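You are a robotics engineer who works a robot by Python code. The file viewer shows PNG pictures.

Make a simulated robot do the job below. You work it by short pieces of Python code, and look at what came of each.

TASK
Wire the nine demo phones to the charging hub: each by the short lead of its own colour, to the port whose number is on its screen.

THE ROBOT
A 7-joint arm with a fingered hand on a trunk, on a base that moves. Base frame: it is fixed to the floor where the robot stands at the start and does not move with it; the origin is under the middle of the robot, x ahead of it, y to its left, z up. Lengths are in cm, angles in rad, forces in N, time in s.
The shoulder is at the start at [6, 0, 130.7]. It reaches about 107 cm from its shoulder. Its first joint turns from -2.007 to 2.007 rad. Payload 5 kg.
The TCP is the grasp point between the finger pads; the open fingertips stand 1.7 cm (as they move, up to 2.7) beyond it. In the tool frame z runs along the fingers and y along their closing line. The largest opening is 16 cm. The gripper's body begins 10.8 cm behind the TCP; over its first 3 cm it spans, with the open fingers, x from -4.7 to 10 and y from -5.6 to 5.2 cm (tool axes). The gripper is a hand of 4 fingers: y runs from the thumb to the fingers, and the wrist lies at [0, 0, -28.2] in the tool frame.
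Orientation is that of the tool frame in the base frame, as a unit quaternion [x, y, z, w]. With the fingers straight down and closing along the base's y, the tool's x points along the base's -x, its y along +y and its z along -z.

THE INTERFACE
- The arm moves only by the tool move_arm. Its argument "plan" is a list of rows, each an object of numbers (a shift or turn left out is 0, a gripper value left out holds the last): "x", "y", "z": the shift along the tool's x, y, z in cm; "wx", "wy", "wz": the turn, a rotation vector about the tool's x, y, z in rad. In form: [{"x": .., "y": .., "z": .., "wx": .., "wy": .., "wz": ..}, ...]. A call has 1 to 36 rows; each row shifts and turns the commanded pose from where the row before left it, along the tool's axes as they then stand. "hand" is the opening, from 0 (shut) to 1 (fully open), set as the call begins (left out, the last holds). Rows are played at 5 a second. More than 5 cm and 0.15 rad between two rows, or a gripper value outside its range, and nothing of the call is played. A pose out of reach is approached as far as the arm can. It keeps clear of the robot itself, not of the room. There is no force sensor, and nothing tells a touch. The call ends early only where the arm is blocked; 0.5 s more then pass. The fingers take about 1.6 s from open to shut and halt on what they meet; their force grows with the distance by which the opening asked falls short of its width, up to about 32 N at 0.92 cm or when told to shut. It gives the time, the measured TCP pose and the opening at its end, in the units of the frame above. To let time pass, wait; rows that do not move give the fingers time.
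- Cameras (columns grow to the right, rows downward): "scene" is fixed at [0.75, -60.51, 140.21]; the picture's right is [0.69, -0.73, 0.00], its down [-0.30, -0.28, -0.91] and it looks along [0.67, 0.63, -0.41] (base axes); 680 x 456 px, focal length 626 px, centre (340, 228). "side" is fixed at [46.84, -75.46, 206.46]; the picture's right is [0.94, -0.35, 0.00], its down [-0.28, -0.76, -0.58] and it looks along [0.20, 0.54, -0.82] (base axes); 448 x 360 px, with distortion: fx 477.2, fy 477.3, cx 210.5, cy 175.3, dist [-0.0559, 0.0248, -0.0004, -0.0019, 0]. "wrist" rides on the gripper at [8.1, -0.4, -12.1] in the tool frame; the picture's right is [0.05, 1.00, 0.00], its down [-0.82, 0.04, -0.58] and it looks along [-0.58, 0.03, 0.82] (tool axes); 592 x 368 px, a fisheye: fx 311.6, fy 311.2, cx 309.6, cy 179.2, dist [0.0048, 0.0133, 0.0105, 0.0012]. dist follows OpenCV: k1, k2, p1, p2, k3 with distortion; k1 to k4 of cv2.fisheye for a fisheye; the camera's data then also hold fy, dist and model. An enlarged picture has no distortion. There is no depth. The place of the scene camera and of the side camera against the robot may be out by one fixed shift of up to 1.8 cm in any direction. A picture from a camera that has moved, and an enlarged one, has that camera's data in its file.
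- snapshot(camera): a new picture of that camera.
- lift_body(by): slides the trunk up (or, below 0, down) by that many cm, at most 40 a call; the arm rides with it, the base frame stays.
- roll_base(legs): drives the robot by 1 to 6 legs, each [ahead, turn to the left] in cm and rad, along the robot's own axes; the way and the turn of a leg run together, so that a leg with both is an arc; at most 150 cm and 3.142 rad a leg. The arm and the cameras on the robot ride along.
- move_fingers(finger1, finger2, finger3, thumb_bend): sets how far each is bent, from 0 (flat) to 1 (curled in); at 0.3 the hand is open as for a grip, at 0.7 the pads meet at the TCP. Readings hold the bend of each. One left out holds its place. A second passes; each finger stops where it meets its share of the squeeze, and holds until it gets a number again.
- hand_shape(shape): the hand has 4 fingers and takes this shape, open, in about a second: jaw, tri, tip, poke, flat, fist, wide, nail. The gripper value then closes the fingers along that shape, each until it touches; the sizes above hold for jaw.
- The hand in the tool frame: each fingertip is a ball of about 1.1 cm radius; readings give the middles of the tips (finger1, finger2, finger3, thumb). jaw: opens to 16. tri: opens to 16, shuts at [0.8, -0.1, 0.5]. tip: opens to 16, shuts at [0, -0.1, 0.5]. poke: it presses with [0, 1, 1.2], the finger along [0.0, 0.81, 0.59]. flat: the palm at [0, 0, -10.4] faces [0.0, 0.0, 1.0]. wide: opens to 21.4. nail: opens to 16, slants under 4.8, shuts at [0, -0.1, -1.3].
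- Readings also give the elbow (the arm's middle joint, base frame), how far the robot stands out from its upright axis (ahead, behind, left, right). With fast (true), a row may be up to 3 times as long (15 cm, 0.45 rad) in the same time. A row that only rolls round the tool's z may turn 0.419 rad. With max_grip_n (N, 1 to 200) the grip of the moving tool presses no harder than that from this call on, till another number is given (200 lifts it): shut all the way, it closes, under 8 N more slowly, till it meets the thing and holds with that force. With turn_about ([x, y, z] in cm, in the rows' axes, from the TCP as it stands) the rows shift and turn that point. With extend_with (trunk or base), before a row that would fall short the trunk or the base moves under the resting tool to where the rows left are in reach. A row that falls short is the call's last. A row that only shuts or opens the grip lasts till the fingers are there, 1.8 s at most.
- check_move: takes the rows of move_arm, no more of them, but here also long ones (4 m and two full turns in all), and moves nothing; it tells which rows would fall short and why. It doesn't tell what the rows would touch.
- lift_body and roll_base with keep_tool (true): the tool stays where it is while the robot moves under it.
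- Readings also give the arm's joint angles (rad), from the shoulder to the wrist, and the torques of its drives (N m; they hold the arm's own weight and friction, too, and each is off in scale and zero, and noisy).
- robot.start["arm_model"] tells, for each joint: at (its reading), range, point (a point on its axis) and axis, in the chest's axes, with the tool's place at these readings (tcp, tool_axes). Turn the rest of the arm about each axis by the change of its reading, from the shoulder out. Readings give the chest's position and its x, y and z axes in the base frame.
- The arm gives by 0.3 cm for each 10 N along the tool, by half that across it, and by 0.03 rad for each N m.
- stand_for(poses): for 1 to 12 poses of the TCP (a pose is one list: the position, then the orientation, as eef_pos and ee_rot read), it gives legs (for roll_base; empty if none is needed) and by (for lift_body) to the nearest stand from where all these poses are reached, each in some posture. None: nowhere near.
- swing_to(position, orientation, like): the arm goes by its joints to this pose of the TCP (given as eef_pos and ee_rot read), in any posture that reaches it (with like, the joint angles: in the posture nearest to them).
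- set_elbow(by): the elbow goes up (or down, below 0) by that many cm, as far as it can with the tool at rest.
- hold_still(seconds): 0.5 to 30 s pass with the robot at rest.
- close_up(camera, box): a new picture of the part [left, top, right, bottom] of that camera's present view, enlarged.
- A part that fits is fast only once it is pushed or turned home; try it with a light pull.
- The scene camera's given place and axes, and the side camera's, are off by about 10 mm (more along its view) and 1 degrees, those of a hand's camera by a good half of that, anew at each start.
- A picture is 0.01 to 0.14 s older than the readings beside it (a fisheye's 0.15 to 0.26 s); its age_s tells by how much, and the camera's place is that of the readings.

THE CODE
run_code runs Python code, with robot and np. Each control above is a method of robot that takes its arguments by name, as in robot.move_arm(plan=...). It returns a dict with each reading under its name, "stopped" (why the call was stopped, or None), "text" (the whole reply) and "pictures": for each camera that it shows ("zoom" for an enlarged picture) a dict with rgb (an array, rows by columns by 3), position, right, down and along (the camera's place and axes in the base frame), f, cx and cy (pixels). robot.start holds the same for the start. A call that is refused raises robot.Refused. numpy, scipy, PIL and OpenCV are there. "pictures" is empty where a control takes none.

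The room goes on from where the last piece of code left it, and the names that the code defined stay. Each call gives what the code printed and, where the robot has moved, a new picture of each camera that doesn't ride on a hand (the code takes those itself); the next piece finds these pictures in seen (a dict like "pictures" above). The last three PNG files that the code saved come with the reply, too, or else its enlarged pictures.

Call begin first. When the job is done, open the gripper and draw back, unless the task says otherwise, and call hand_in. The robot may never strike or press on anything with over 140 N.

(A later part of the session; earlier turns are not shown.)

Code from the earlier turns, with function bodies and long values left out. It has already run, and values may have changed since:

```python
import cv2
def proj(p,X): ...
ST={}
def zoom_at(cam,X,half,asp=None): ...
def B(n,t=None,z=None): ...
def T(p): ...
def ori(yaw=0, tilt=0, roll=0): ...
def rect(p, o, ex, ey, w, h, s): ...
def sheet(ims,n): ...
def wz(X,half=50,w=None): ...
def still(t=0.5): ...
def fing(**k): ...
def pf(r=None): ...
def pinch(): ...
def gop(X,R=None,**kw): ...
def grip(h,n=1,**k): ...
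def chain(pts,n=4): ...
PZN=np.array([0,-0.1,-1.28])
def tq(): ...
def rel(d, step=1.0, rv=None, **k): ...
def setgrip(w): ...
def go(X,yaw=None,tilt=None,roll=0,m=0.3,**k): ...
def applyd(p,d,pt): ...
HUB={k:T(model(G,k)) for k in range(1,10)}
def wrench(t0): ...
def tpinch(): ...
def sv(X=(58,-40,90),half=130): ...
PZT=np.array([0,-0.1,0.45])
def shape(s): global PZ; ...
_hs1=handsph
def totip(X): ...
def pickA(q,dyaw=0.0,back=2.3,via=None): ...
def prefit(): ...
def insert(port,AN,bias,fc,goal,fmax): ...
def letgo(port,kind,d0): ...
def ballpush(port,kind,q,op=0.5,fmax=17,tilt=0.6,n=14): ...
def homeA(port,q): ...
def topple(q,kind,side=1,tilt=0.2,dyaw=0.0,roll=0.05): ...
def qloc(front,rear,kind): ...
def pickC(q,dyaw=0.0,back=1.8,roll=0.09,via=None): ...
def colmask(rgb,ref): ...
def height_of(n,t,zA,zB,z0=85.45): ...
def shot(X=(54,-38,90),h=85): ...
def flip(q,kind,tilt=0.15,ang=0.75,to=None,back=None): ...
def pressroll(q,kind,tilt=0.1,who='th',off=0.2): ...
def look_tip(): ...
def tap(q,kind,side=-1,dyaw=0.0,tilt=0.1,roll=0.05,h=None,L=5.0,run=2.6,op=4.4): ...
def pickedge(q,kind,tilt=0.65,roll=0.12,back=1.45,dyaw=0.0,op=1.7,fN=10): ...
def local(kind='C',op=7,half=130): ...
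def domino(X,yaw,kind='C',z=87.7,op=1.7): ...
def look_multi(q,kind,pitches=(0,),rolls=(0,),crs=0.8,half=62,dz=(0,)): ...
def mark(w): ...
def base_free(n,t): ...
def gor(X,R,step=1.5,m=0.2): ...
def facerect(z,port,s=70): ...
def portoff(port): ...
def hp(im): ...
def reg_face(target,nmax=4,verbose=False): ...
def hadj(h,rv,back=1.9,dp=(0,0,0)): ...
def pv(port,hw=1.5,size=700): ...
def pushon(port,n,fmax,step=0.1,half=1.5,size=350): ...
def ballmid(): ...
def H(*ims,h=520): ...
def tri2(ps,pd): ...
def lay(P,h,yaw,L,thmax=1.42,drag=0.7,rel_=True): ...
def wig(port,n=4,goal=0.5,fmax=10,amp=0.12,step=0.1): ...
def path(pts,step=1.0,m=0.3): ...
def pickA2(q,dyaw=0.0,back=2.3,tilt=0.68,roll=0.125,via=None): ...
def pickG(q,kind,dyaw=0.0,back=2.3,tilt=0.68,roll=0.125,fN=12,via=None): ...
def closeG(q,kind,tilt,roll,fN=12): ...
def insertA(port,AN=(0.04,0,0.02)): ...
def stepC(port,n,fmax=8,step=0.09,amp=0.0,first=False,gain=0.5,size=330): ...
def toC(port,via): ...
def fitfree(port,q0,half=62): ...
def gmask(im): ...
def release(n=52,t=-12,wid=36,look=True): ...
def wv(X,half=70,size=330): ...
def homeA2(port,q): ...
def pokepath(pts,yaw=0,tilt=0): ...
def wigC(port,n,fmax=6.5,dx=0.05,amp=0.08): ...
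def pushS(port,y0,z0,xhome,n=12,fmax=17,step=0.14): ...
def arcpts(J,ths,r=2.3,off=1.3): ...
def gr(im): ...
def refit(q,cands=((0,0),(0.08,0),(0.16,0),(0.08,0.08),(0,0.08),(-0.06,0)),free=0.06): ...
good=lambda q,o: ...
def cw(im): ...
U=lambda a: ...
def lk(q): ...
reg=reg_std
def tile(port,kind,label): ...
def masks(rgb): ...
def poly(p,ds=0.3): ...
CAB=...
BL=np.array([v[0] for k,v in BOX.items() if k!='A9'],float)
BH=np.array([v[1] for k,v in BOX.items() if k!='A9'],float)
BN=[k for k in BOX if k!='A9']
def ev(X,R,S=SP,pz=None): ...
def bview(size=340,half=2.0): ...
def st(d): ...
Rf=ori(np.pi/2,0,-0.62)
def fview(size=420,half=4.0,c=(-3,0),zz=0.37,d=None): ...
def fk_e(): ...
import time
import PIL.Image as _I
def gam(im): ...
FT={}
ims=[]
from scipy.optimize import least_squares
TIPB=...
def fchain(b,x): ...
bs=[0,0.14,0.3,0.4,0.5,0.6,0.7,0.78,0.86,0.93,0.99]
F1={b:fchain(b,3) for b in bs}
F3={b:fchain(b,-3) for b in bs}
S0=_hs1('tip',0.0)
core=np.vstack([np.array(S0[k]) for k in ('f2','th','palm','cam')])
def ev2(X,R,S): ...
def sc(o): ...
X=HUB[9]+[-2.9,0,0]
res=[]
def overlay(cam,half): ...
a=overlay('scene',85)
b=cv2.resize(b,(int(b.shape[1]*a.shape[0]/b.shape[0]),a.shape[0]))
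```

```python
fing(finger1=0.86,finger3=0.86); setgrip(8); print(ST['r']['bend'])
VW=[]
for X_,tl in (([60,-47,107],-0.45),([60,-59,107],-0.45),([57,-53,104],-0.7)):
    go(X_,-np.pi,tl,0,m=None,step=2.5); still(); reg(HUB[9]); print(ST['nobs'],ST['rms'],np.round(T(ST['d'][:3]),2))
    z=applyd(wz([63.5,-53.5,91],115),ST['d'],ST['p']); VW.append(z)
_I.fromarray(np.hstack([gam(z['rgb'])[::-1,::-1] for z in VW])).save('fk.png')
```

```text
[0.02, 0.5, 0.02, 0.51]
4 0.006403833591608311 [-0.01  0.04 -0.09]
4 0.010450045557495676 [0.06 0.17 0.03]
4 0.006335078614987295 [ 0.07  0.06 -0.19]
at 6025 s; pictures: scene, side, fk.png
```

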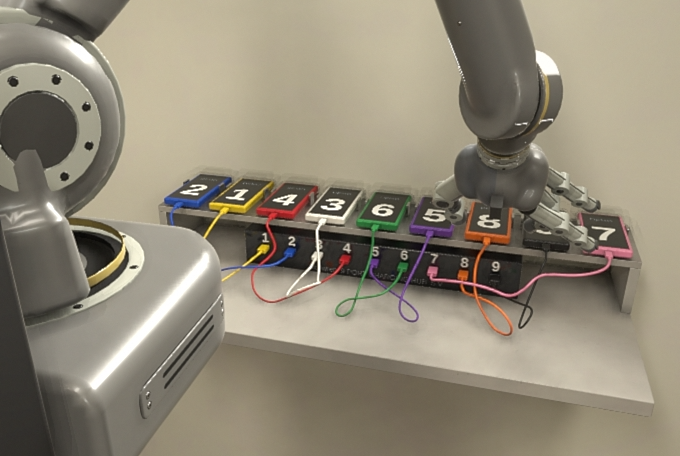

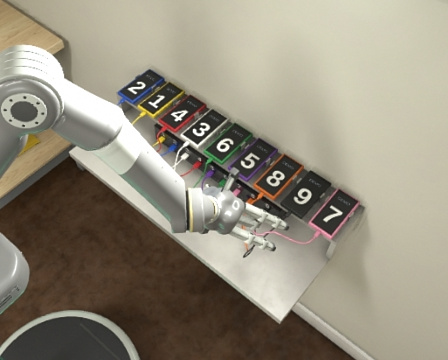

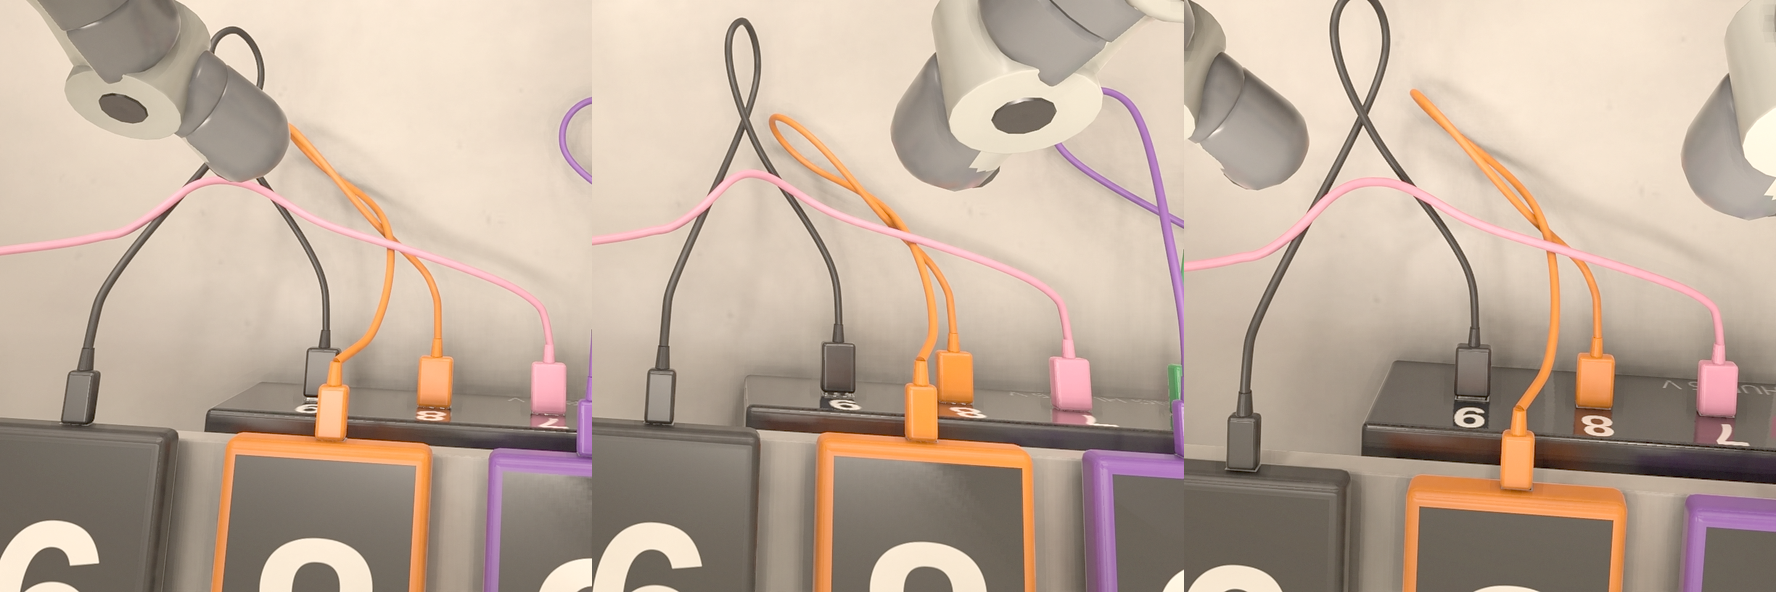

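```python
def dense(P,n=12):
    P=np.array(P,float); return np.vstack([np.linspace(P[i],P[i+1],n,endpoint=False) for i in range(len(P)-1)]+[P[-1:]])
def ray(z,uv):
    u,v=591-uv[0]+0.5,591-uv[1]+0.5
    d=np.array(z['along'])+np.array(z['right'])*(u-z['cx'])/z['f']+np.array(z['down'])*(v-z['cy'])/z['f']; return np.array(z['position']),d/np.linalg.norm(d)
def fit3(P1,P2,P3):
    out=[]; D2=dense(P2); D3=dense(P3)
    for p in P1:
        o,d=ray(VW[0],p); s=np.arange(12,40,0.03); Xs=o+s[:,None]*d
        e=0
        for z,D in ((VW[1],D2),(VW[2],D3)):
            uv=591.5-proj(z,Xs); e=e+np.linalg.norm(uv[:,None]-D,axis=2).min(1)**2
        i=e.argmin(); out.append(np.r_[T(Xs[i]),np.sqrt(e[i]/2)])
    return np.array(out)
def sh(P,k): return [(x-592*k,y) for x,y in P]
orC=fit3([(335,360),(352,350),(372,332),(384,305),(390,275),(390,240),(381,212)],sh([(920,360),(931,347),(934,315),(929,285),(920,260),(906,232),(888,208),(860,190)],1),sh([(1519,410),(1535,390),(1548,360),(1553,310),(1553,260),(1547,215),(1530,190),(1500,162)],2))
pk=fit3([(548,340),(541,305),(510,282),(450,262),(400,246),(350,231),(300,211),(260,190),(225,180),(190,188),(160,212),(120,234),(60,244),(5,250)],sh([(1068,340),(1060,305),(1030,282),(970,258),(920,241),(870,225),(820,205),(780,183),(750,173),(722,184),(695,212),(660,230),(595,240)],1),sh([(1718,345),(1714,310),(1690,292),(1630,270),(1570,250),(1510,236),(1460,218),(1415,192),(1370,181),(1335,195),(1305,225),(1265,254),(1186,266)],2))
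bk=fit3([(87,348),(94,310),(112,272),(145,238),(175,208),(205,168)],sh([(663,346),(667,300),(682,255),(702,212),(722,170),(745,122)],1),sh([(1244,392),(1252,335),(1275,285),(1305,228),(1335,172),(1365,118)],2))
print(np.round(orC,1)); print(np.round(pk,1)); print(np.round(bk,1))
_I.fromarray(gam(VW[2]['rgb'])).save('fk.png')
```

```text
[[ 66.5 -51.7  95.8   1. ]
 [ 66.2 -51.3  95.1   0.4]
 [ 65.6 -50.8  93.7   1. ]
 [ 64.6 -50.6  92.6   2.6]
 [ 63.4 -50.6  91.4   1.6]
 [ 61.8 -50.9  90.    1.6]
 [ 60.5 -51.6  88.4   2.8]]
[[ 66.  -43.4  88.8   0.8]
 [ 64.5 -43.8  88.6   3.7]
 [ 63.5 -45.3  89.8   5.6]
 [ 62.7 -48.   90.    2.2]
 [ 62.1 -50.3  90.2   1.2]
 [ 61.6 -52.5  90.9   1.1]
 [ 60.8 -54.9  90.9   1.2]
 [ 59.9 -56.8  91.    1.1]
 [ 59.7 -57.9  92.2   0.8]
 [ 60.2 -59.   93.3   1.1]
 [ 61.3 -60.   93.5   2. ]
 [ 62.3 -61.5  93.8   2. ]
 [ 62.8 -63.9  93.8   1.8]
 [ 63.1 -63.9  97.   38.6]]
[[ 66.5 -61.1  95.7   0.5]
 [ 65.2 -61.   95.7   2.1]
 [ 63.7 -60.7  95.4   2.8]
 [ 62.4 -60.3  93.9   1.5]
 [ 61.  -59.9  92.5   1.8]
 [ 59.1 -59.2  91.6   2.1]]
at 6025 s; pictures: fk.png
```

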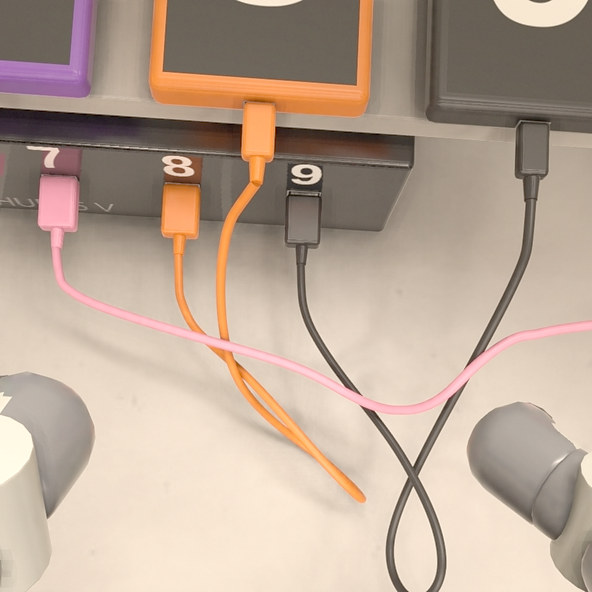

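```python
def rs(P,ds=0.3):
    P=np.array(P,float)[:,:3]; s=np.r_[0,np.cumsum(np.linalg.norm(np.diff(P,axis=0),axis=1))]; t=np.arange(0,s[-1],ds); return np.stack([np.interp(t,s,P[:,i]) for i in range(3)],1)
CAB['orC']=rs(np.vstack([orC[:,:3],[[59.2,-53,87.5],[57.5,-54.8,86.5]]])); CAB['pink']=rs(np.vstack([pk[:-1,:3],[[63.5,-68,95],[65.5,-69.7,95.4]]])); CAB['bkC']=rs(np.vstack([bk[:,:3],[[57,-58.6,89.5],[55.2,-58.2,87.5]]]))
def clr(Xs,R,S):
    c=(T(B(np.zeros(3))-R@PZT+S[:,:3]@R.T)[None]+np.array(Xs)[:,None]).reshape(-1,3); r=np.tile(S[:,3],len(Xs))
    dd=np.maximum(BL[:,None]-c,c-BH[:,None]); d=np.where((dd>0).any(2),np.linalg.norm(np.maximum(dd,0),axis=2),dd.max(2))-r; db=d.min(1)
    out={'box':db.min(),'bn':BN[db.argmin()]}
    for k in ('pink','orC','bkC','puC','orA'): out[k]=(cKD[k].query(c)[0]-r).min()-0.18
    return out
from scipy.spatial import cKDTree
cKD={k:cKDTree(p) for k,p in CAB.items()}
def sc(o): return min(o['box']-0.3,o['pink']+0.3,o['orC']+0.7,o['bkC']+0.3,o['puC']+0.3,o['orA']+0.8)
P9=HUB[9]; res=[]
for fam in (0,1):
  for dy in (-0.3,-0.15,0,0.15,0.3):
    for tl in (0.0,0.1,0.2,0.3,0.4,0.5,0.6,0.7,0.8):
      for ro in (-0.2,-0.1,0,0.1,0.2,0.3,0.4):
        R=ori(dy,tl,ro) if fam==0 else ori(dy-np.pi,-tl,-ro)
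        if sc(ev2(P9+[-2.9,0,0],R,core))<-0.5: continue
        for dn,dt in ((-0.1,0),(-0.3,0),(-0.1,-0.25),(-0.3,-0.25),(-0.55,-0.1),(-0.1,-0.5),(-0.3,-0.5)):
            Xs=[P9+[-2.9,0,0],P9+[-3.5,0,0]]+[P9+[-3.5+dn*h,dt*min(h,4),h] for h in (1,2,3,4,5,6,7,8,10)]
            s0=sc(clr(Xs,R,core))
            if s0<-0.5: continue
            s1=max((sc(clr(Xs,R,F1[b])),b) for b in bs); s3=max((sc(clr(Xs,R,F3[b])),b) for b in bs)
            res.append((min(s0,s1[0],s3[0]),fam,dy,tl,ro,dn,dt,s0,s1,s3))
res.sort(reverse=True); print(len(res))
for r_ in res[:25]: print(np.round(r_[:8],2),np.round(r_[8],2),np.round(r_[9],2))
_I.fromarray(sv((64,-54,90),60)).save('fk.png')
```

```text
886
[-0.2   0.    0.3   0.4  -0.1  -0.55 -0.1  -0.2 ] [0.95 0.14] [0.24 0.4 ]
[-0.21  0.    0.15  0.5  -0.2  -0.3  -0.25 -0.21] [-0.02  0.  ] [-0.19  0.4 ]
[-0.23  0.    0.15  0.6  -0.2  -0.1  -0.25 -0.23] [-0.19  0.  ] [-0.05  0.4 ]
[-0.23  0.    0.3   0.4  -0.2  -0.55 -0.1  -0.23] [0.17 0.  ] [0.16 0.4 ]
[-0.23  0.    0.3   0.5  -0.1  -0.3   0.   -0.23] [0.64 0.14] [0.24 0.4 ]
[-0.24  0.    0.3   0.5  -0.2  -0.55 -0.1  -0.24] [0.16 0.  ] [0.25 0.4 ]
[-0.24  0.    0.15  0.5  -0.2  -0.1  -0.25 -0.24] [0.09 0.  ] [-0.19  0.4 ]
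[-0.24  0.    0.3   0.3  -0.2  -0.55 -0.1  -0.24] [0.31 0.5 ] [0.03 0.4 ]
[-0.25  0.    0.3   0.1  -0.2  -0.1   0.   -0.25] [0.87 0.99] [-0.23  0.4 ]
[-0.25  0.    0.15  0.5  -0.1  -0.55 -0.1  -0.25] [0.61 0.14] [-0.19  0.4 ]
[-0.25  0.    0.3   0.1  -0.1  -0.55 -0.1  -0.25] [1.15 0.3 ] [0.13 0.4 ]
[-0.25  0.    0.3   0.2  -0.1  -0.55 -0.1  -0.25] [1.22 0.14] [0.17 0.4 ]
[-0.26  0.    0.3   0.2  -0.2  -0.1  -0.25 -0.26] [0.5  0.99] [-0.22  0.4 ]
[-0.26  1.   -0.3   0.2  -0.2  -0.55 -0.1  -0.26] [-0.26  0.  ] [1.27 0.  ]
[-0.26  0.    0.    0.7  -0.1  -0.3  -0.25 -0.26] [0.04 0.14] [-0.22  0.99]
[-0.27  0.    0.    0.7  -0.1  -0.1  -0.25 -0.27] [0.04 0.14] [-0.22  0.99]
[-0.28  0.    0.3   0.2  -0.2  -0.1   0.   -0.28] [0.5  0.99] [-0.07  0.4 ]
[-0.28  0.    0.    0.7  -0.1  -0.3   0.   -0.28] [-0.17  0.14] [-0.22  0.99]
[-0.28  1.   -0.3   0.3  -0.2  -0.55 -0.1  -0.28] [0.03 0.  ] [1.23 0.  ]
[-0.29  0.    0.3   0.5  -0.1  -0.55 -0.1  -0.29] [0.64 0.14] [0.24 0.4 ]
[-0.29  0.    0.    0.6  -0.2  -0.3  -0.5  -0.29] [-0.19  0.  ] [-0.29  0.  ]
[-0.29  0.    0.3   0.2  -0.2  -0.55 -0.1  -0.29] [0.59 0.5 ] [-0.07  0.4 ]
[-0.3   1.    0.    0.8   0.   -0.55 -0.1  -0.3 ] [0.47 0.86] [0.81 0.  ]
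[-0.3   0.    0.3   0.3  -0.1  -0.55 -0.1  -0.3 ] [1.26 0.14] [0.24 0.4 ]
[-0.3   0.    0.15  0.6  -0.2  -0.3  -0.25 -0.3 ] [-0.19  0.  ] [-0.05  0.4 ]
at 6025 s; pictures: fk.png
```

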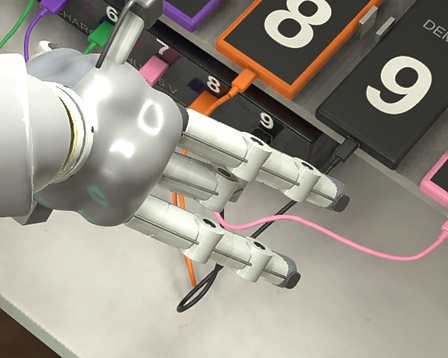

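```python
from scipy.optimize import differential_evolution
def coreo(o):
    S=_hs1('tip',o); f2=np.array(S['f2']); f2[:,1]-=0.1
    return np.vstack([f2]+[np.array(S[k]) for k in ('th','palm','cam')])
CO={o:coreo(o) for o in (0.0,0.5,0.9)}
bg=np.round(np.arange(0,1.0,0.045),3); F1={b:fchain(b,3) for b in bg}; F3={b:fchain(b,-3) for b in bg}
def plan(x,fam):
    dy,tl,ro,b1,b3,nB,tB,zB,dn,dt=x
    R=ori(dy,tl,ro) if fam==0 else ori(dy-np.pi,-tl,-ro)
    D=np.array([-3.6,0,0]); Bp=np.array([nB,tB,zB]); A=Bp+np.array([dn,dt,1])*9
    return R,[A,Bp,np.array([-3.7,0.3,0.7]),D],bg[np.abs(bg-b1).argmin()],bg[np.abs(bg-b3).argmin()]
def evalp(x,fam,det=False):
    R,Wp,b1,b3=plan(x,fam); Xs=np.vstack([np.linspace(Wp[0],Wp[1],10),np.linspace(Wp[1],Wp[2],4)[1:],[Wp[3]]])+P9
    ex=np.vstack([F1[b1],F3[b3]])
    o=[clr(Xs,R,CO[0.5]),clr([P9+[-2.9,0,0],P9+[-3.6,0,0]],R,CO[0.0]),clr(np.vstack([Xs,P9+[-2.9,0,0]]),R,ex)]
    if det: return o
    pen=0
    for d in o:
        for k,m,w in (('box',0.6,6),('pink',0.4,2),('orC',0.2,1),('bkC',0.3,1),('puC',0.3,1),('orA',0.0,0.5)): pen+=w*max(0,m-d[k])**2
    return pen+0.3*x[0]**2+0.5*x[2]**2
t_=time.time(); OPT={}
for fam in (0,1):
    r_=differential_evolution(evalp,[(-0.35,0.35),(0.25,0.95),(-0.25,0.25),(0,1),(0,1),(-5,-2.5),(2.4,3.6),(1.2,3.0),(-1.0,0),(-0.25,0.2)],args=(fam,),maxiter=45,popsize=8,seed=1,polish=False,tol=1e-3)
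    OPT[fam]=r_.x; print(fam,np.round(r_.x,2),round(r_.fun,2),time.time()-t_)
    for d in evalp(r_.x,fam,True): print({k:(round(float(v),2) if k!='bn' else v) for k,v in d.items()})
_I.fromarray(sv((64,-54,90),60)).save('fk.png')
```

```text
0 [ 0.17  0.37 -0.12  0.14  0.01 -4.57  3.49  2.94 -0.47 -0.22] 1.7 38.10152626037598
{'box': 0.81, 'bn': 'A8', 'pink': 0.38, 'orC': -0.05, 'bkC': -0.09, 'puC': 2.05, 'orA': 0.56}
{'box': 0.54, 'bn': 'Cblack', 'pink': 0.55, 'orC': -0.43, 'bkC': 0.13, 'puC': 4.9, 'orA': 0.93}
{'box': 0.57, 'bn': 'Cpurple', 'pink': 1.62, 'orC': 3.85, 'bkC': 9.69, 'puC': -0.71, 'orA': 4.35}
1 [-0.13  0.62 -0.11  0.01  0.04 -4.66  2.76  2.68 -0.7  -0.07] 0.54 77.70035409927368
{'box': 0.48, 'bn': 'A8', 'pink': 0.37, 'orC': -0.03, 'bkC': 0.73, 'puC': 0.75, 'orA': 0.7}
{'box': 0.51, 'bn': 'A8', 'pink': 0.42, 'orC': -0.28, 'bkC': 1.0, 'puC': 3.25, 'orA': 0.89}
{'box': 1.09, 'bn': 'Cblack', 'pink': 0.4, 'orC': 5.97, 'bkC': -0.04, 'puC': 12.83, 'orA': 7.26}
at 6025 s; pictures: fk.png
```

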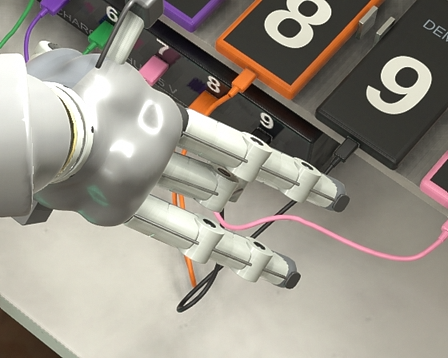

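```python
SF=np.vstack([np.array(S0['f1']),np.array(S0['f3'])])
def plan2(x):
    dy,tl,ro,nB,tB,zB,dn,dt=x; R=ori(dy-np.pi,-tl,-ro); Bp=np.array([nB,tB,zB])
    return R,[Bp+np.array([dn,dt,1])*9,Bp,np.array([-3.8,0.3,0.8]),np.array([-3.6,0,0])]
def evalp2(x,det=False):
    R,Wp=plan2(x); Xs=np.vstack([np.linspace(Wp[0],Wp[1],16),np.linspace(Wp[1],Wp[2],6)[1:],[Wp[3]]])+P9
    o=[clr(Xs,R,CO[0.5]),clr([P9+[-2.9,0,0],P9+[-3.6,0,0]],R,CO[0.0]),clr(np.vstack([Xs,P9+[-2.9,0,0]]),R,np.vstack([F1[0.0],F3[0.0]]))]
    if det: return o
    return sum(w*max(0,m-d[k])**2 for d in o for k,m,w in (('box',0.6,6),('pink',0.5,2),('orC',0.2,1),('bkC',0.3,1),('puC',0.3,1),('orA',0.0,0.5)))+1.0*x[2]**2
r_=differential_evolution(evalp2,[(-0.05,0.0),(0.5,0.95),(-0.13,0.13),(-5.5,-2.5),(2.5,3.6),(1.2,3.0),(-1.1,0),(-0.25,0.2)],maxiter=40,popsize=8,seed=2,polish=False,tol=1e-3)
xb=r_.x; print(np.round(xb,2),r_.fun)
for d in evalp2(xb,True): print({k:(round(float(v),2) if k!='bn' else v) for k,v in d.items()})
Rb,Wb=plan2(xb); print(np.round(Wb,2))
_I.fromarray(sv((64,-54,90),60)).save('fk.png')
```

```text
[-0.05  0.59 -0.07 -4.88  3.08  2.6  -0.1  -0.07] 1.4820967873522763
{'box': 0.68, 'bn': 'A8', 'pink': 0.33, 'orC': -0.46, 'bkC': 0.31, 'puC': 1.22, 'orA': 0.92}
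{'box': 0.76, 'bn': 'A8', 'pink': 0.37, 'orC': -0.64, 'bkC': 0.61, 'puC': 3.55, 'orA': 1.17}
{'box': 0.51, 'bn': 'Cblack', 'pink': 0.51, 'orC': 6.17, 'bkC': -0.14, 'puC': 13.02, 'orA': 7.68}
[[-5.75  2.41 11.6 ]
 [-4.88  3.08  2.6 ]
 [-3.8   0.3   0.8 ]
 [-3.6   0.    0.  ]]
at 6025 s; pictures: fk.png
```

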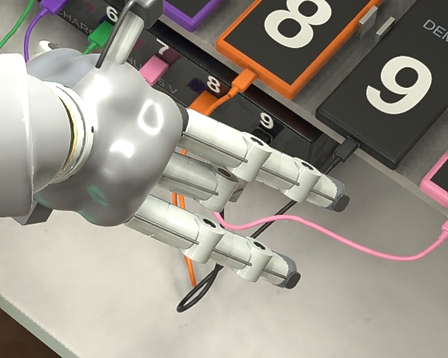

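```python
port=HUB[9]; YB,TB,RB=-np.pi-0.04,-0.6,0.07
setgrip(1.6); pf()
go(port+[-6.2,2.4,14],YB,TB,RB,step=2.5); go(port+Wb[0],YB,TB,RB,step=1.5); still(); t0=tq()
Xm=port+np.array([-5.3,2.75,7.0]); go(Xm,YB,TB,RB,step=1.0); still(); reg(port); print(np.round(tpinch()-port,2),ST['nobs'],ST['rms'],np.round(wrench(t0),1))
def tri_view():
    a=gam(wz(port+[-4.5,0,2.5],120)['rgb']); b=zoom_at('scene',B([63,-54,93]),100)['rgb']
    return H(a,b,h=560)
_I.fromarray(tri_view()).save('fk.png')
```

```text
tip 1.42 [0.01, 0.66, 0.01, 0.66] [[2.98, 12.41, -1.39], [0.0, 1.88, 0.56], [-3.07, 12.35, -1.45], [0.0, -2.02, 0.35]]
[-5.17  2.87  7.18] 3 0.005137951060564792 [ 2.7 -0.9 -2.1 -0.1  0.3 -0. ]
at 6032 s; pictures: scene, side, fk.png
```

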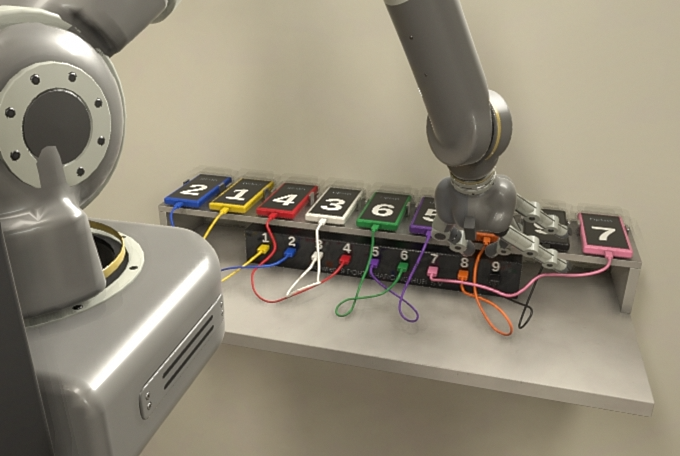

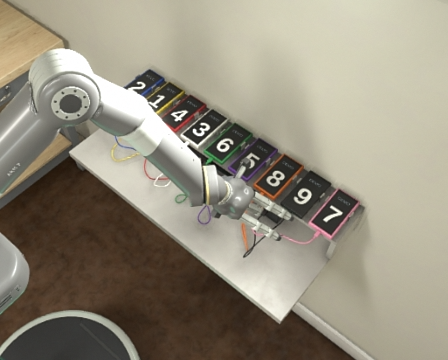

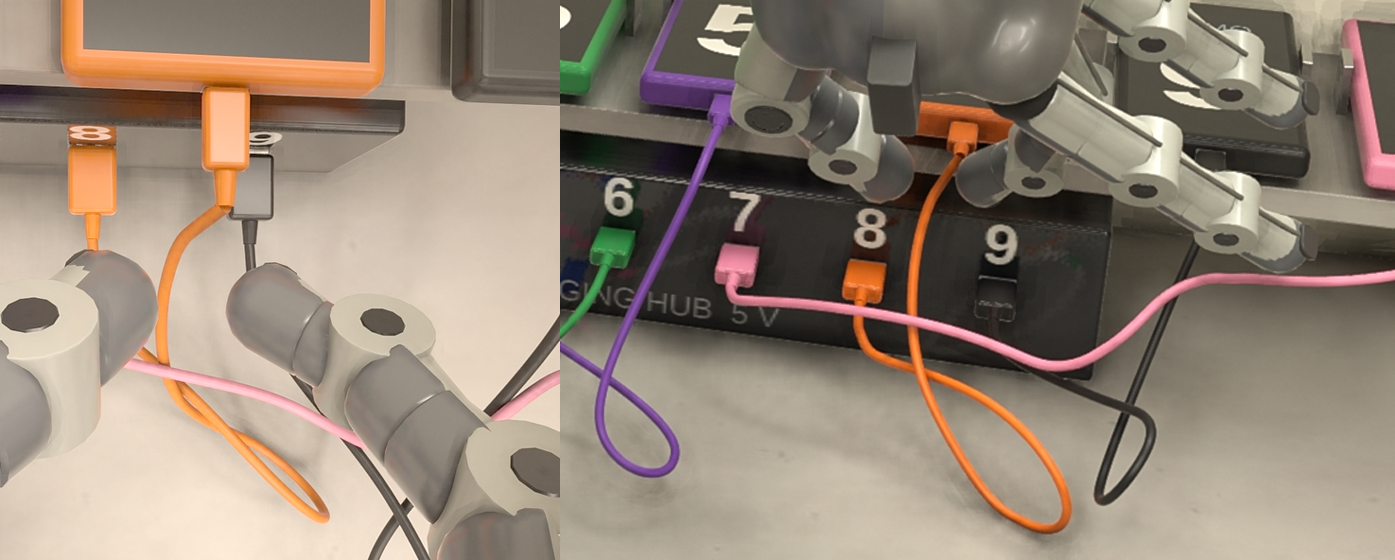

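```python
go(port+[-5.1,3.2,5.2],YB,TB,RB,step=0.8); go(port+[-4.9,3.15,3.0],YB,TB,RB,step=0.6); still(); reg(port); print(np.round(tpinch()-port,2),ST['nobs'],ST['rms'],np.round(wrench(t0),1))
a=tri_view()
_I.fromarray(a).save('fk.png'); _I.fromarray(sv((62,-57,92),60)).save('sv.png')
```

```text
[-4.74  3.25  3.1 ] 1 0.0002481717079425618 [ 4.4 -0.4 -3.7 -0.4  0.4 -0.2]
at 6034 s; pictures: scene, side, fk.png, sv.png
```

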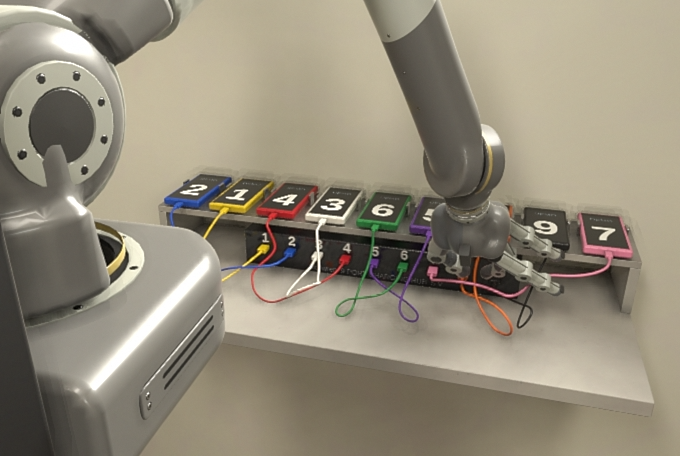

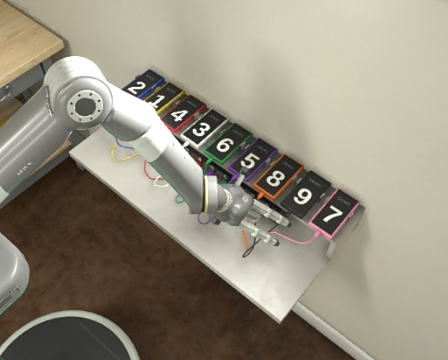

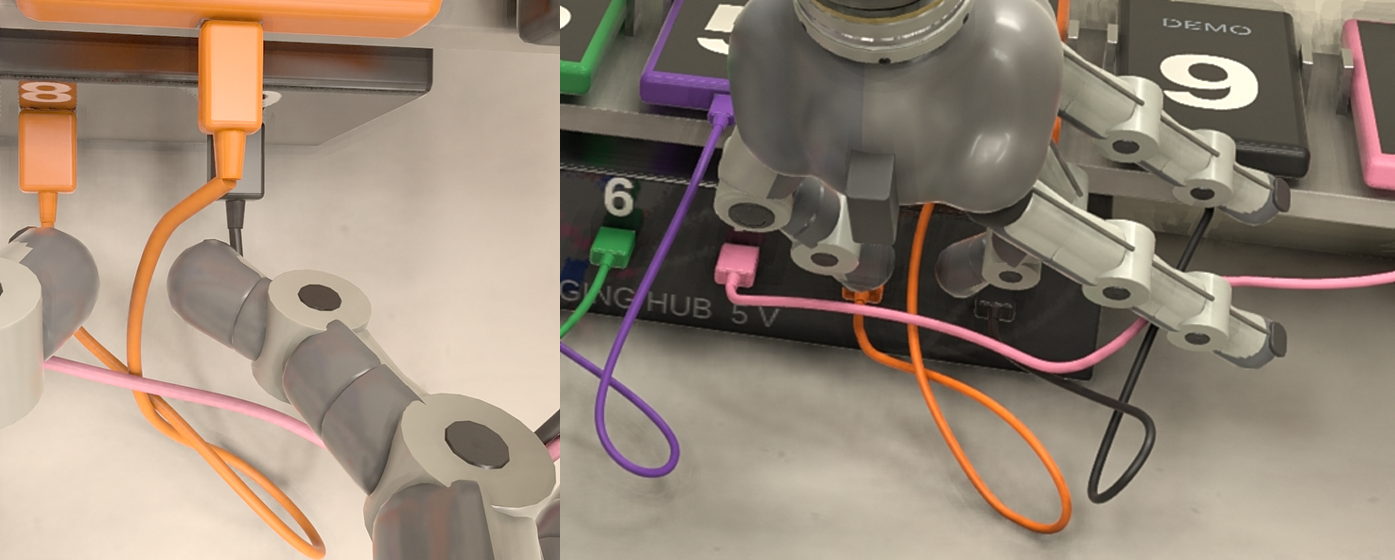

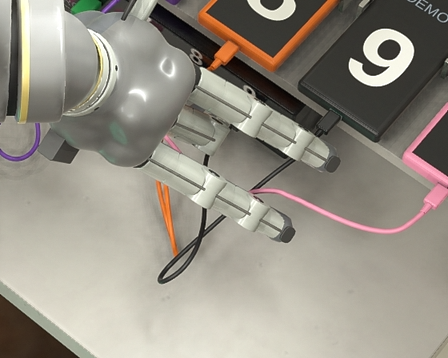

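```python
Rg=ori(YB,TB,RB); SA=np.vstack([CO[0.5],F1[0.0],F3[0.0]])
pts=[[-4.4,2.9,2.1],[-4.1,2.0,1.5],[-3.9,1.0,1.15],[-3.8,0.1,0.9]]
for p_ in pts: print(p_,{k:(round(float(v),2) if k!='bn' else v) for k,v in clr([port+p_],Rg,SA).items()})
ims=[]
for p_ in pts:
    go(port+np.array(p_)-[0.1,0.1,0.1],YB,TB,RB,step=0.5,m=0.1); still(); ims.append(gam(wz(port+[-4.0,0,2.5],125)['rgb'])); print(np.round(pinch()-port,2),np.round(wrench(t0),1))
reg(port); print(np.round(tpinch()-port,2),ST['nobs'],ST['rms'])
_I.fromarray(H(*ims,h=400)).save('fk.png'); _I.fromarray(sv((62,-57,92),60)).save('sv.png')
```

```text
[-4.4, 2.9, 2.1] {'box': 0.4, 'bn': 'Cblack', 'pink': 0.58, 'orC': 0.67, 'bkC': -0.27, 'puC': 0.93, 'orA': 0.85}
[-4.1, 2.0, 1.5] {'box': 0.34, 'bn': 'A8', 'pink': 0.72, 'orC': 0.35, 'bkC': -0.1, 'puC': 1.43, 'orA': 0.57}
[-3.9, 1.0, 1.15] {'box': 0.6, 'bn': 'A8', 'pink': 0.81, 'orC': -0.18, 'bkC': 0.24, 'puC': 2.31, 'orA': 1.0}
[-3.8, 0.1, 0.9] {'box': 1.14, 'bn': 'A8', 'pink': 0.65, 'orC': -0.65, 'bkC': 0.58, 'puC': 3.17, 'orA': 1.49}
[-4.55  2.74  1.88] [ 5.6 -1.9 -5.1 -0.   0.6 -0. ]
[-4.09  2.09  1.42] [ 6.7 -2.6 -6.2  0.3  0.8  0.2]
[-4.14  0.82  1.06] [ 5.9  1.  -6.1 -0.1  0.1  0. ]
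[-3.85  0.01  0.88] [ 6.  -2.4 -7.   0.2  0.4  0.1]
[-3.84 -0.03  0.85] 1 9.83085673803e-05
at 6042 s; pictures: scene, side, fk.png, sv.png
```

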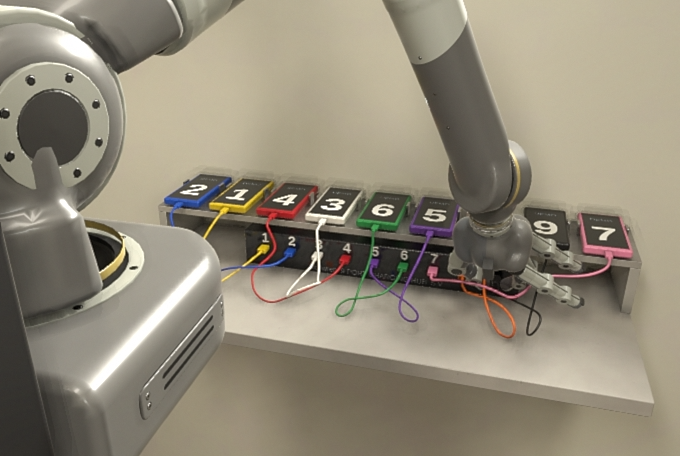

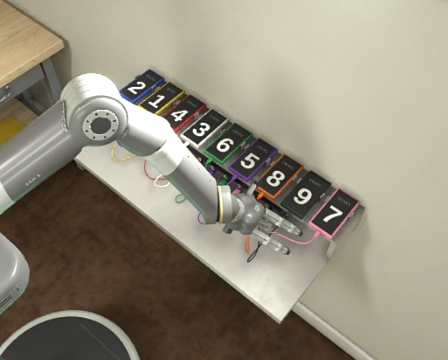

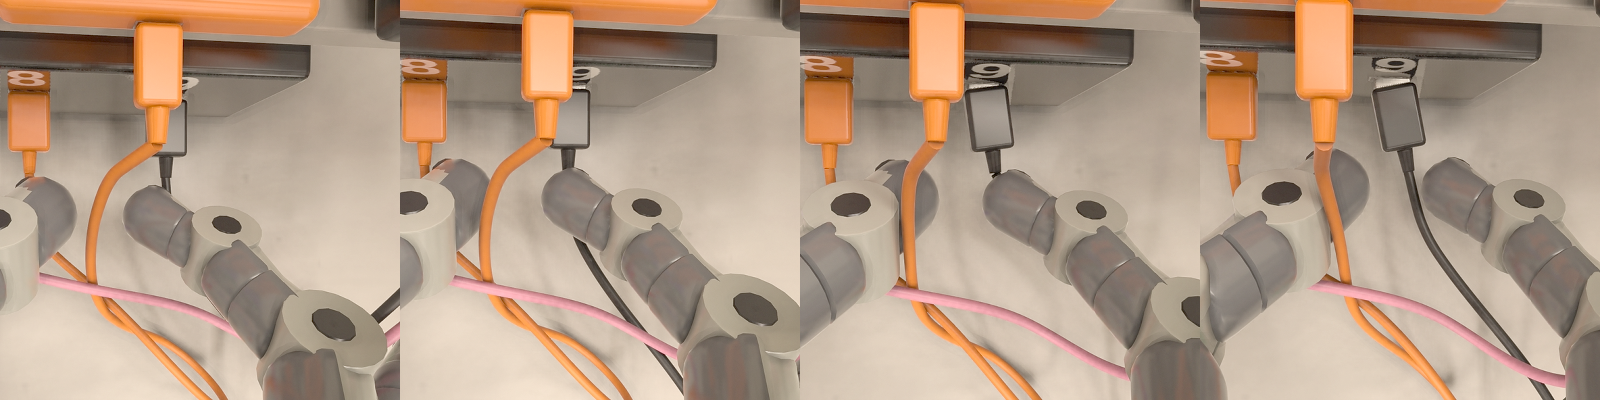

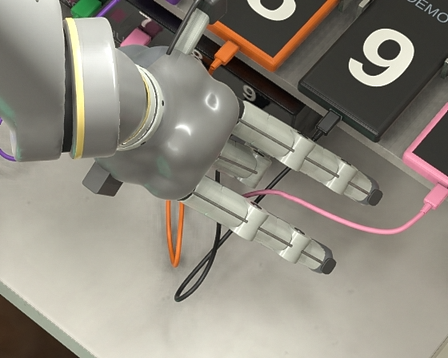

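```python
go(port+[-3.9,-0.35,0.5],YB,TB,RB,step=0.4,m=0.1); go(port+[-3.8,-0.35,-0.05],YB,TB,RB,step=0.4,m=0.1); still(); reg(port); print(np.round(tpinch()-port,2),np.round(pinch()-port,2),ST['nobs'],ST['rms'],np.round(wrench(t0),1))
def pview(size=420,half=2.6,c=-2.2,zz=0.37):
    z=applyd(wz(port+[c,0,0],70),ST['d'],ST['p']); im=np.ascontiguousarray(gam(rect(z,port+[c,0,zz],[0,-1,0],[-1,0,0],2*half,2*half,size/2/half))); s=size/2/half
    v=int(round(size/2+c*s)); cv2.line(im,(0,v),(int(size/2-1.2*s),v),(0,255,255),1); cv2.line(im,(int(size/2+1.2*s),v),(size,v),(0,255,255),1); cv2.line(im,(size//2,0),(size//2,10),(0,255,255),1); return im
_I.fromarray(H(pview(560),gam(wz(port+[-4.0,0,2.5],125)['rgb']),h=560)).save('fk.png'); _I.fromarray(sv((62,-57,92),60)).save('sv.png')
```

```text
Traceback (most recent call last):
  File "code597", line 1, in <module>
    go(port+[-3.9,-0.35,0.5],YB,TB,RB,step=0.4,m=0.1); go(port+[-3.8,-0.35,-0.05],YB,TB,RB,step=0.4,m=0.1); still(); reg(port); print(np.round(tpinch()-port,2),np.round(pinch()-port,2),ST['nobs'],ST['rms'],np.round(wrench(t0),1))
    ~~^^^^^^^^^^^^^^^^^^^^^^^^^^^^^^^^^^^^^^^^^^^^^^^
  File "code44", line 9, in go
    if m is not None: safe(X,yaw,tilt,roll,m)
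                      ~~~~^^^^^^^^^^^^^^^^^^^
  File "code147", line 15, in safe
    if c: raise RuntimeError('path blocked %s at %.1f'%(c,s))
          ^^^^^^^^^^^^^^^^^^^^^^^^^^^^^^^^^^^^^^^^^^^^^^^^^^^
RuntimeError: path blocked [('th', 'A9', 0.09)] at 0.3
at 6042 s; pictures: none, as the robot has not moved
```

```python
go(port+[-3.9,-0.35,0.5],YB,TB,RB,step=0.4,m=None); go(port+[-3.85,-0.35,-0.05],YB,TB,RB,step=0.4,m=None); still(); reg(port); print(np.round(tpinch()-port,2),np.round(pinch()-port,2),ST['nobs'],ST['rms'],np.round(wrench(t0),1))
def pview(size=420,half=2.6,c=-2.2,zz=0.37):
    z=applyd(wz(port+[c,0,0],70),ST['d'],ST['p']); im=np.ascontiguousarray(gam(rect(z,port+[c,0,zz],[0,-1,0],[-1,0,0],2*half,2*half,size/2/half))); s=size/2/half
    v=int(round(size/2+c*s)); cv2.line(im,(0,v),(int(size/2-1.2*s),v),(0,255,255),1); cv2.line(im,(int(size/2+1.2*s),v),(size,v),(0,255,255),1); cv2.line(im,(size//2,0),(size//2,10),(0,255,255),1); return im
_I.fromarray(H(pview(560),gam(wz(port+[-4.0,0,2.5],125)['rgb']),h=560)).save('fk.png'); _I.fromarray(sv((62,-57,92),60)).save('sv.png')
```

```text
[-3.67 -0.4   0.02] [-3.62 -0.39  0.03] 1 0.00011502459103019737 [ 5.2 -2.  -7.3  0.1  0.1  0.1]
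at 6044 s; pictures: scene, side, fk.png, sv.png
```

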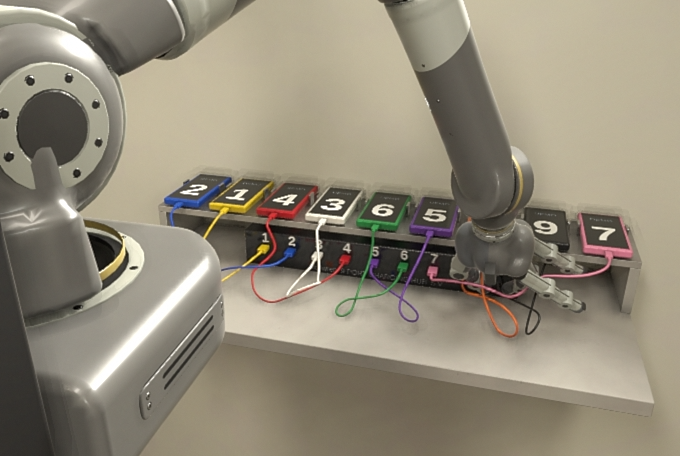

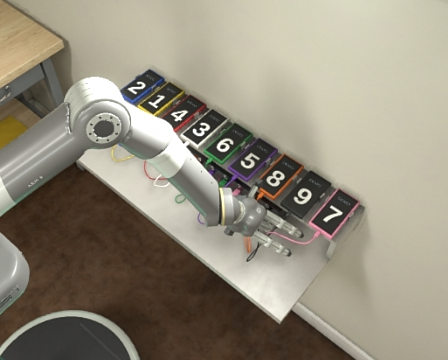

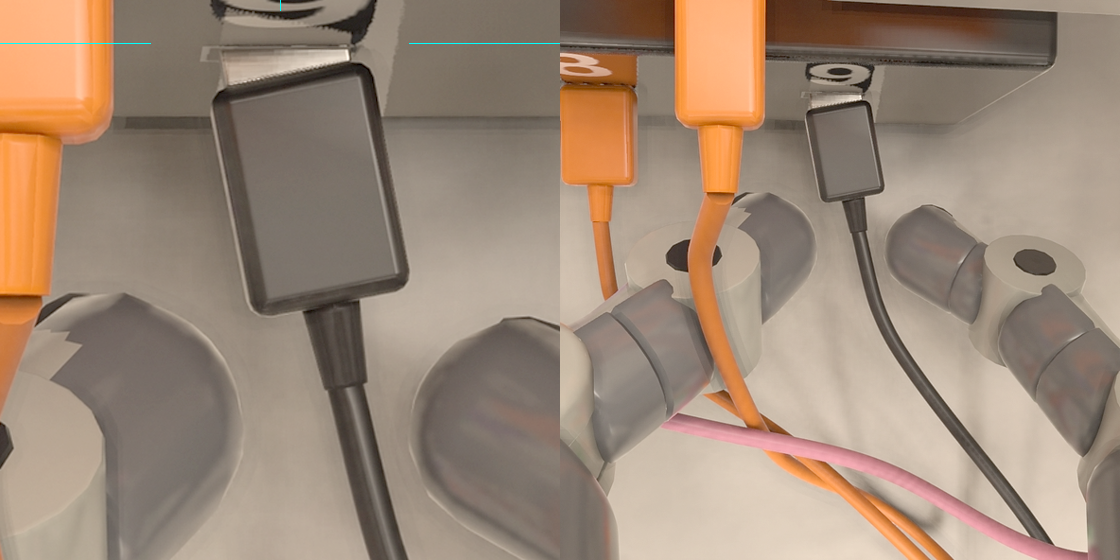

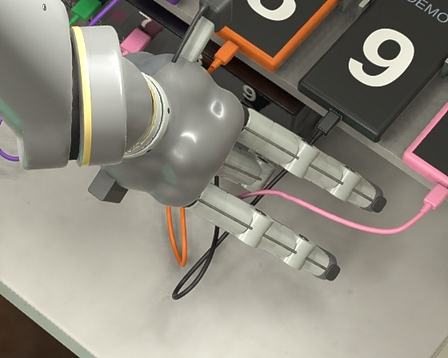

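```python
ims=[]
grip(0.6/16,max_grip_n=200); still(); pf(); reg(port); print(np.round(tpinch()-port,2),ST['nobs']); ims.append(pview())
t0=tq(); ST['t0']=t0
for i in range(2):
    rel([0.08,0.18,0]); still(); reg(port); print(np.round(tpinch()-port,2),np.round(pinch()-port,2),np.round(wrench(t0),1)); ims.append(pview())
_I.fromarray(np.hstack(ims)).save('fk.png')
```

```text
tip 0.59 [0.14, 0.7, 0.1, 0.68] [[3.04, 11.06, -0.44], [-0.07, 0.94, 0.53], [-2.96, 11.4, -0.6], [0.0, -1.54, 0.27]]
[-3.68 -0.4   0.06] 1
[-3.62 -0.09  0.03] [-3.57 -0.08  0.05] [-1.4  1.6  0.9 -0.6 -0.4 -0.3]
[-3.53 -0.    0.07] [-3.55  0.    0.07] [-0.1  1.1  0.2 -0.5 -0.2 -0.2]
at 6049 s; pictures: scene, side, fk.png
```

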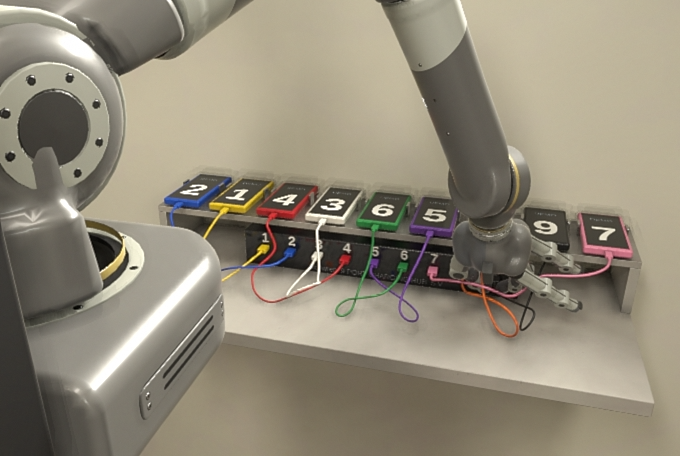

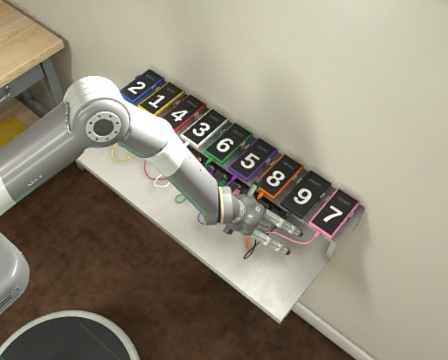

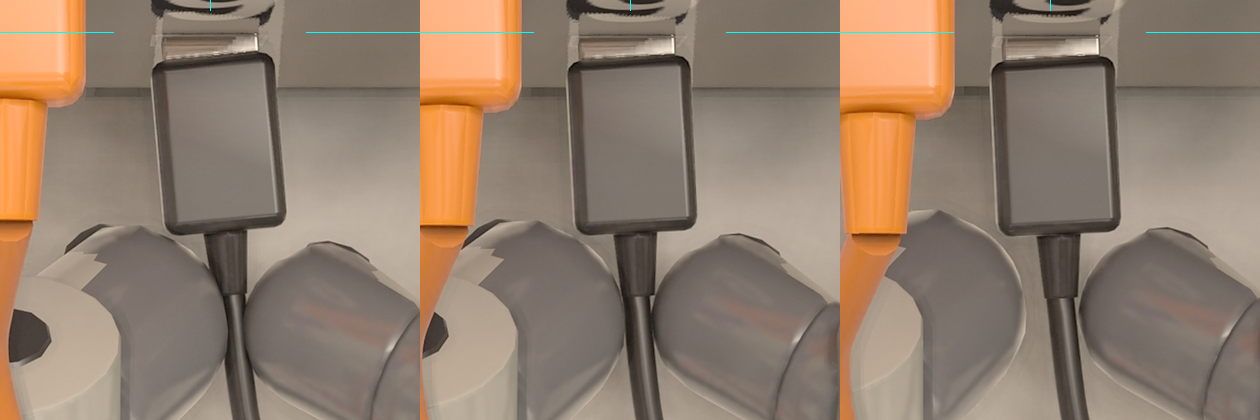

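```python
ims=[]
rel([0.1,0.04,-0.03]); still(); t0=tq(); ST['t0']=t0
for i in range(8):
    e=tpinch()-port
    rel([0.15,np.clip(-0.4*(e[1]-0.03),-.05,.05),np.clip(-0.3*e[2],-.04,.04)]); still(); f=wrench(t0); reg(port); e=tpinch()-port; print('F',f[:3].round(1),e.round(2),np.round(pinch()-port,2),ST['r']['gripper_width']); ims.append(pview(330,2.2,-1.8))
    if f[0]<-13: break
_I.fromarray(sheet(ims,4) if not isinstance(sheet(ims,4),np.ndarray) else sheet(ims,4)).save('fk.png')
```

```text
F [-0.1 -0.9  0.1] [-3.25  0.16  0.14] [-3.25  0.16  0.14] 0.58
F [-2.9 -1.1  0.3] [-3.26  0.12  0.01] [-3.21  0.07 -0.01] 0.61
F [-6.8  0.7  1. ] [-3.19 -0.02 -0.08] [-3.21 -0.11 -0.14] 0.66
F [-7.5 -0.5  1.1] [-3.1  -0.05 -0.13] [-3.1   0.07 -0.05] 0.64
F [-7.7 -1.7 -0.7] [-3.04 -0.11 -0.03] [-3.1  -0.11 -0.04] 0.63
F [-10.   -2.5  -0.3] [-2.93 -0.27  0.01] [-2.93 -0.27  0.01] 0.55
F [-11.2  -3.3  -0.8] [-2.87 -0.16  0.11] [-2.87 -0.16  0.11] 0.61
F [-12.3  -3.5  -0.4] [-2.89 -0.09 -0.02] [-2.95 -0.15 -0.07] 0.61
at 6058 s; pictures: scene, side, fk.png
```

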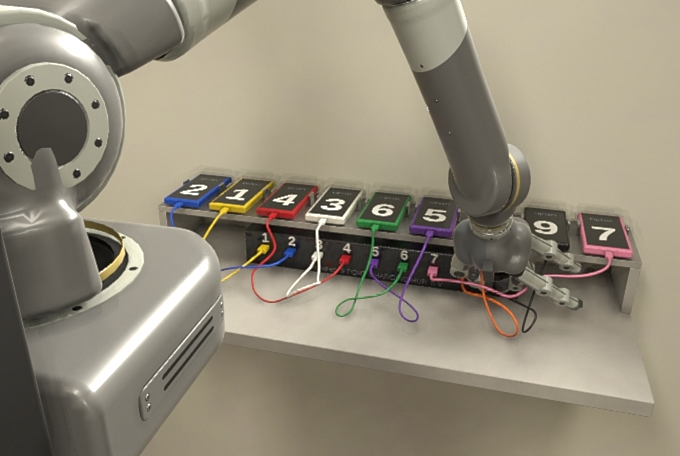

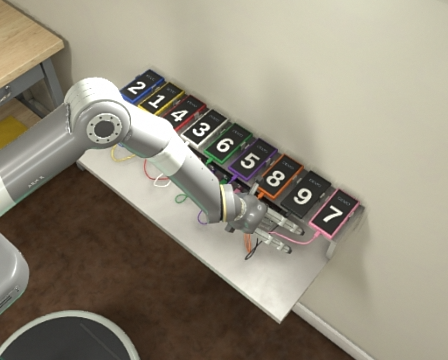

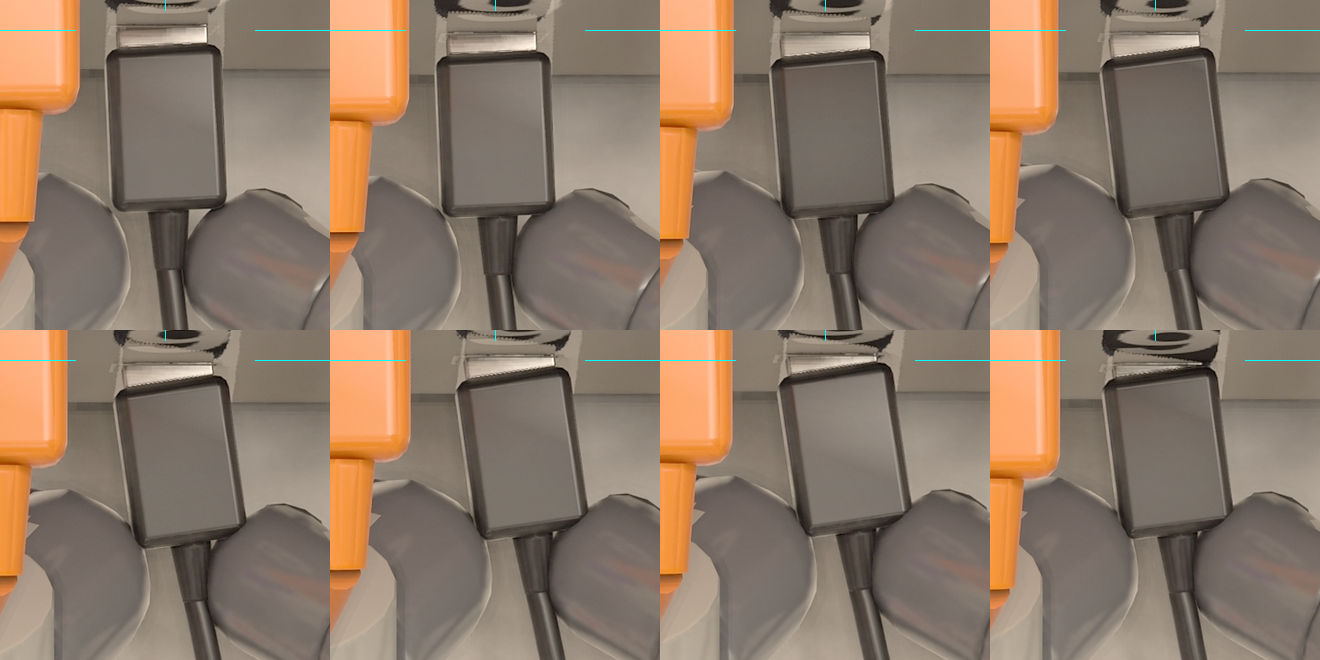

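```python
ims=[]
for i in range(4):
    rel([0.07,0.14,0.0]); still(); f=wrench(t0); reg(port); e=tpinch()-port; print('F',f[:3].round(1),e.round(2),np.round(pinch()-port,2),ST['r']['gripper_width']); ims.append(pview(330,2.2,-1.8))
    if f[0]<-19 or (i>=1 and e[1]>0.14): break
_I.fromarray(np.hstack(ims)).save('fk.png')
```

```text
F [-13.6  -4.   -1.1] [-2.71  0.03 -0.13] [-2.71  0.03 -0.13] 0.65
F [-14.9  -3.9   0.1] [-2.81  0.1  -0.13] [-2.79  0.12 -0.11] 0.65
F [-15.4  -5.2  -0.2] [-2.84  0.19 -0.08] [-2.83  0.17 -0.09] 0.57
at 6061 s; pictures: scene, side, fk.png
```

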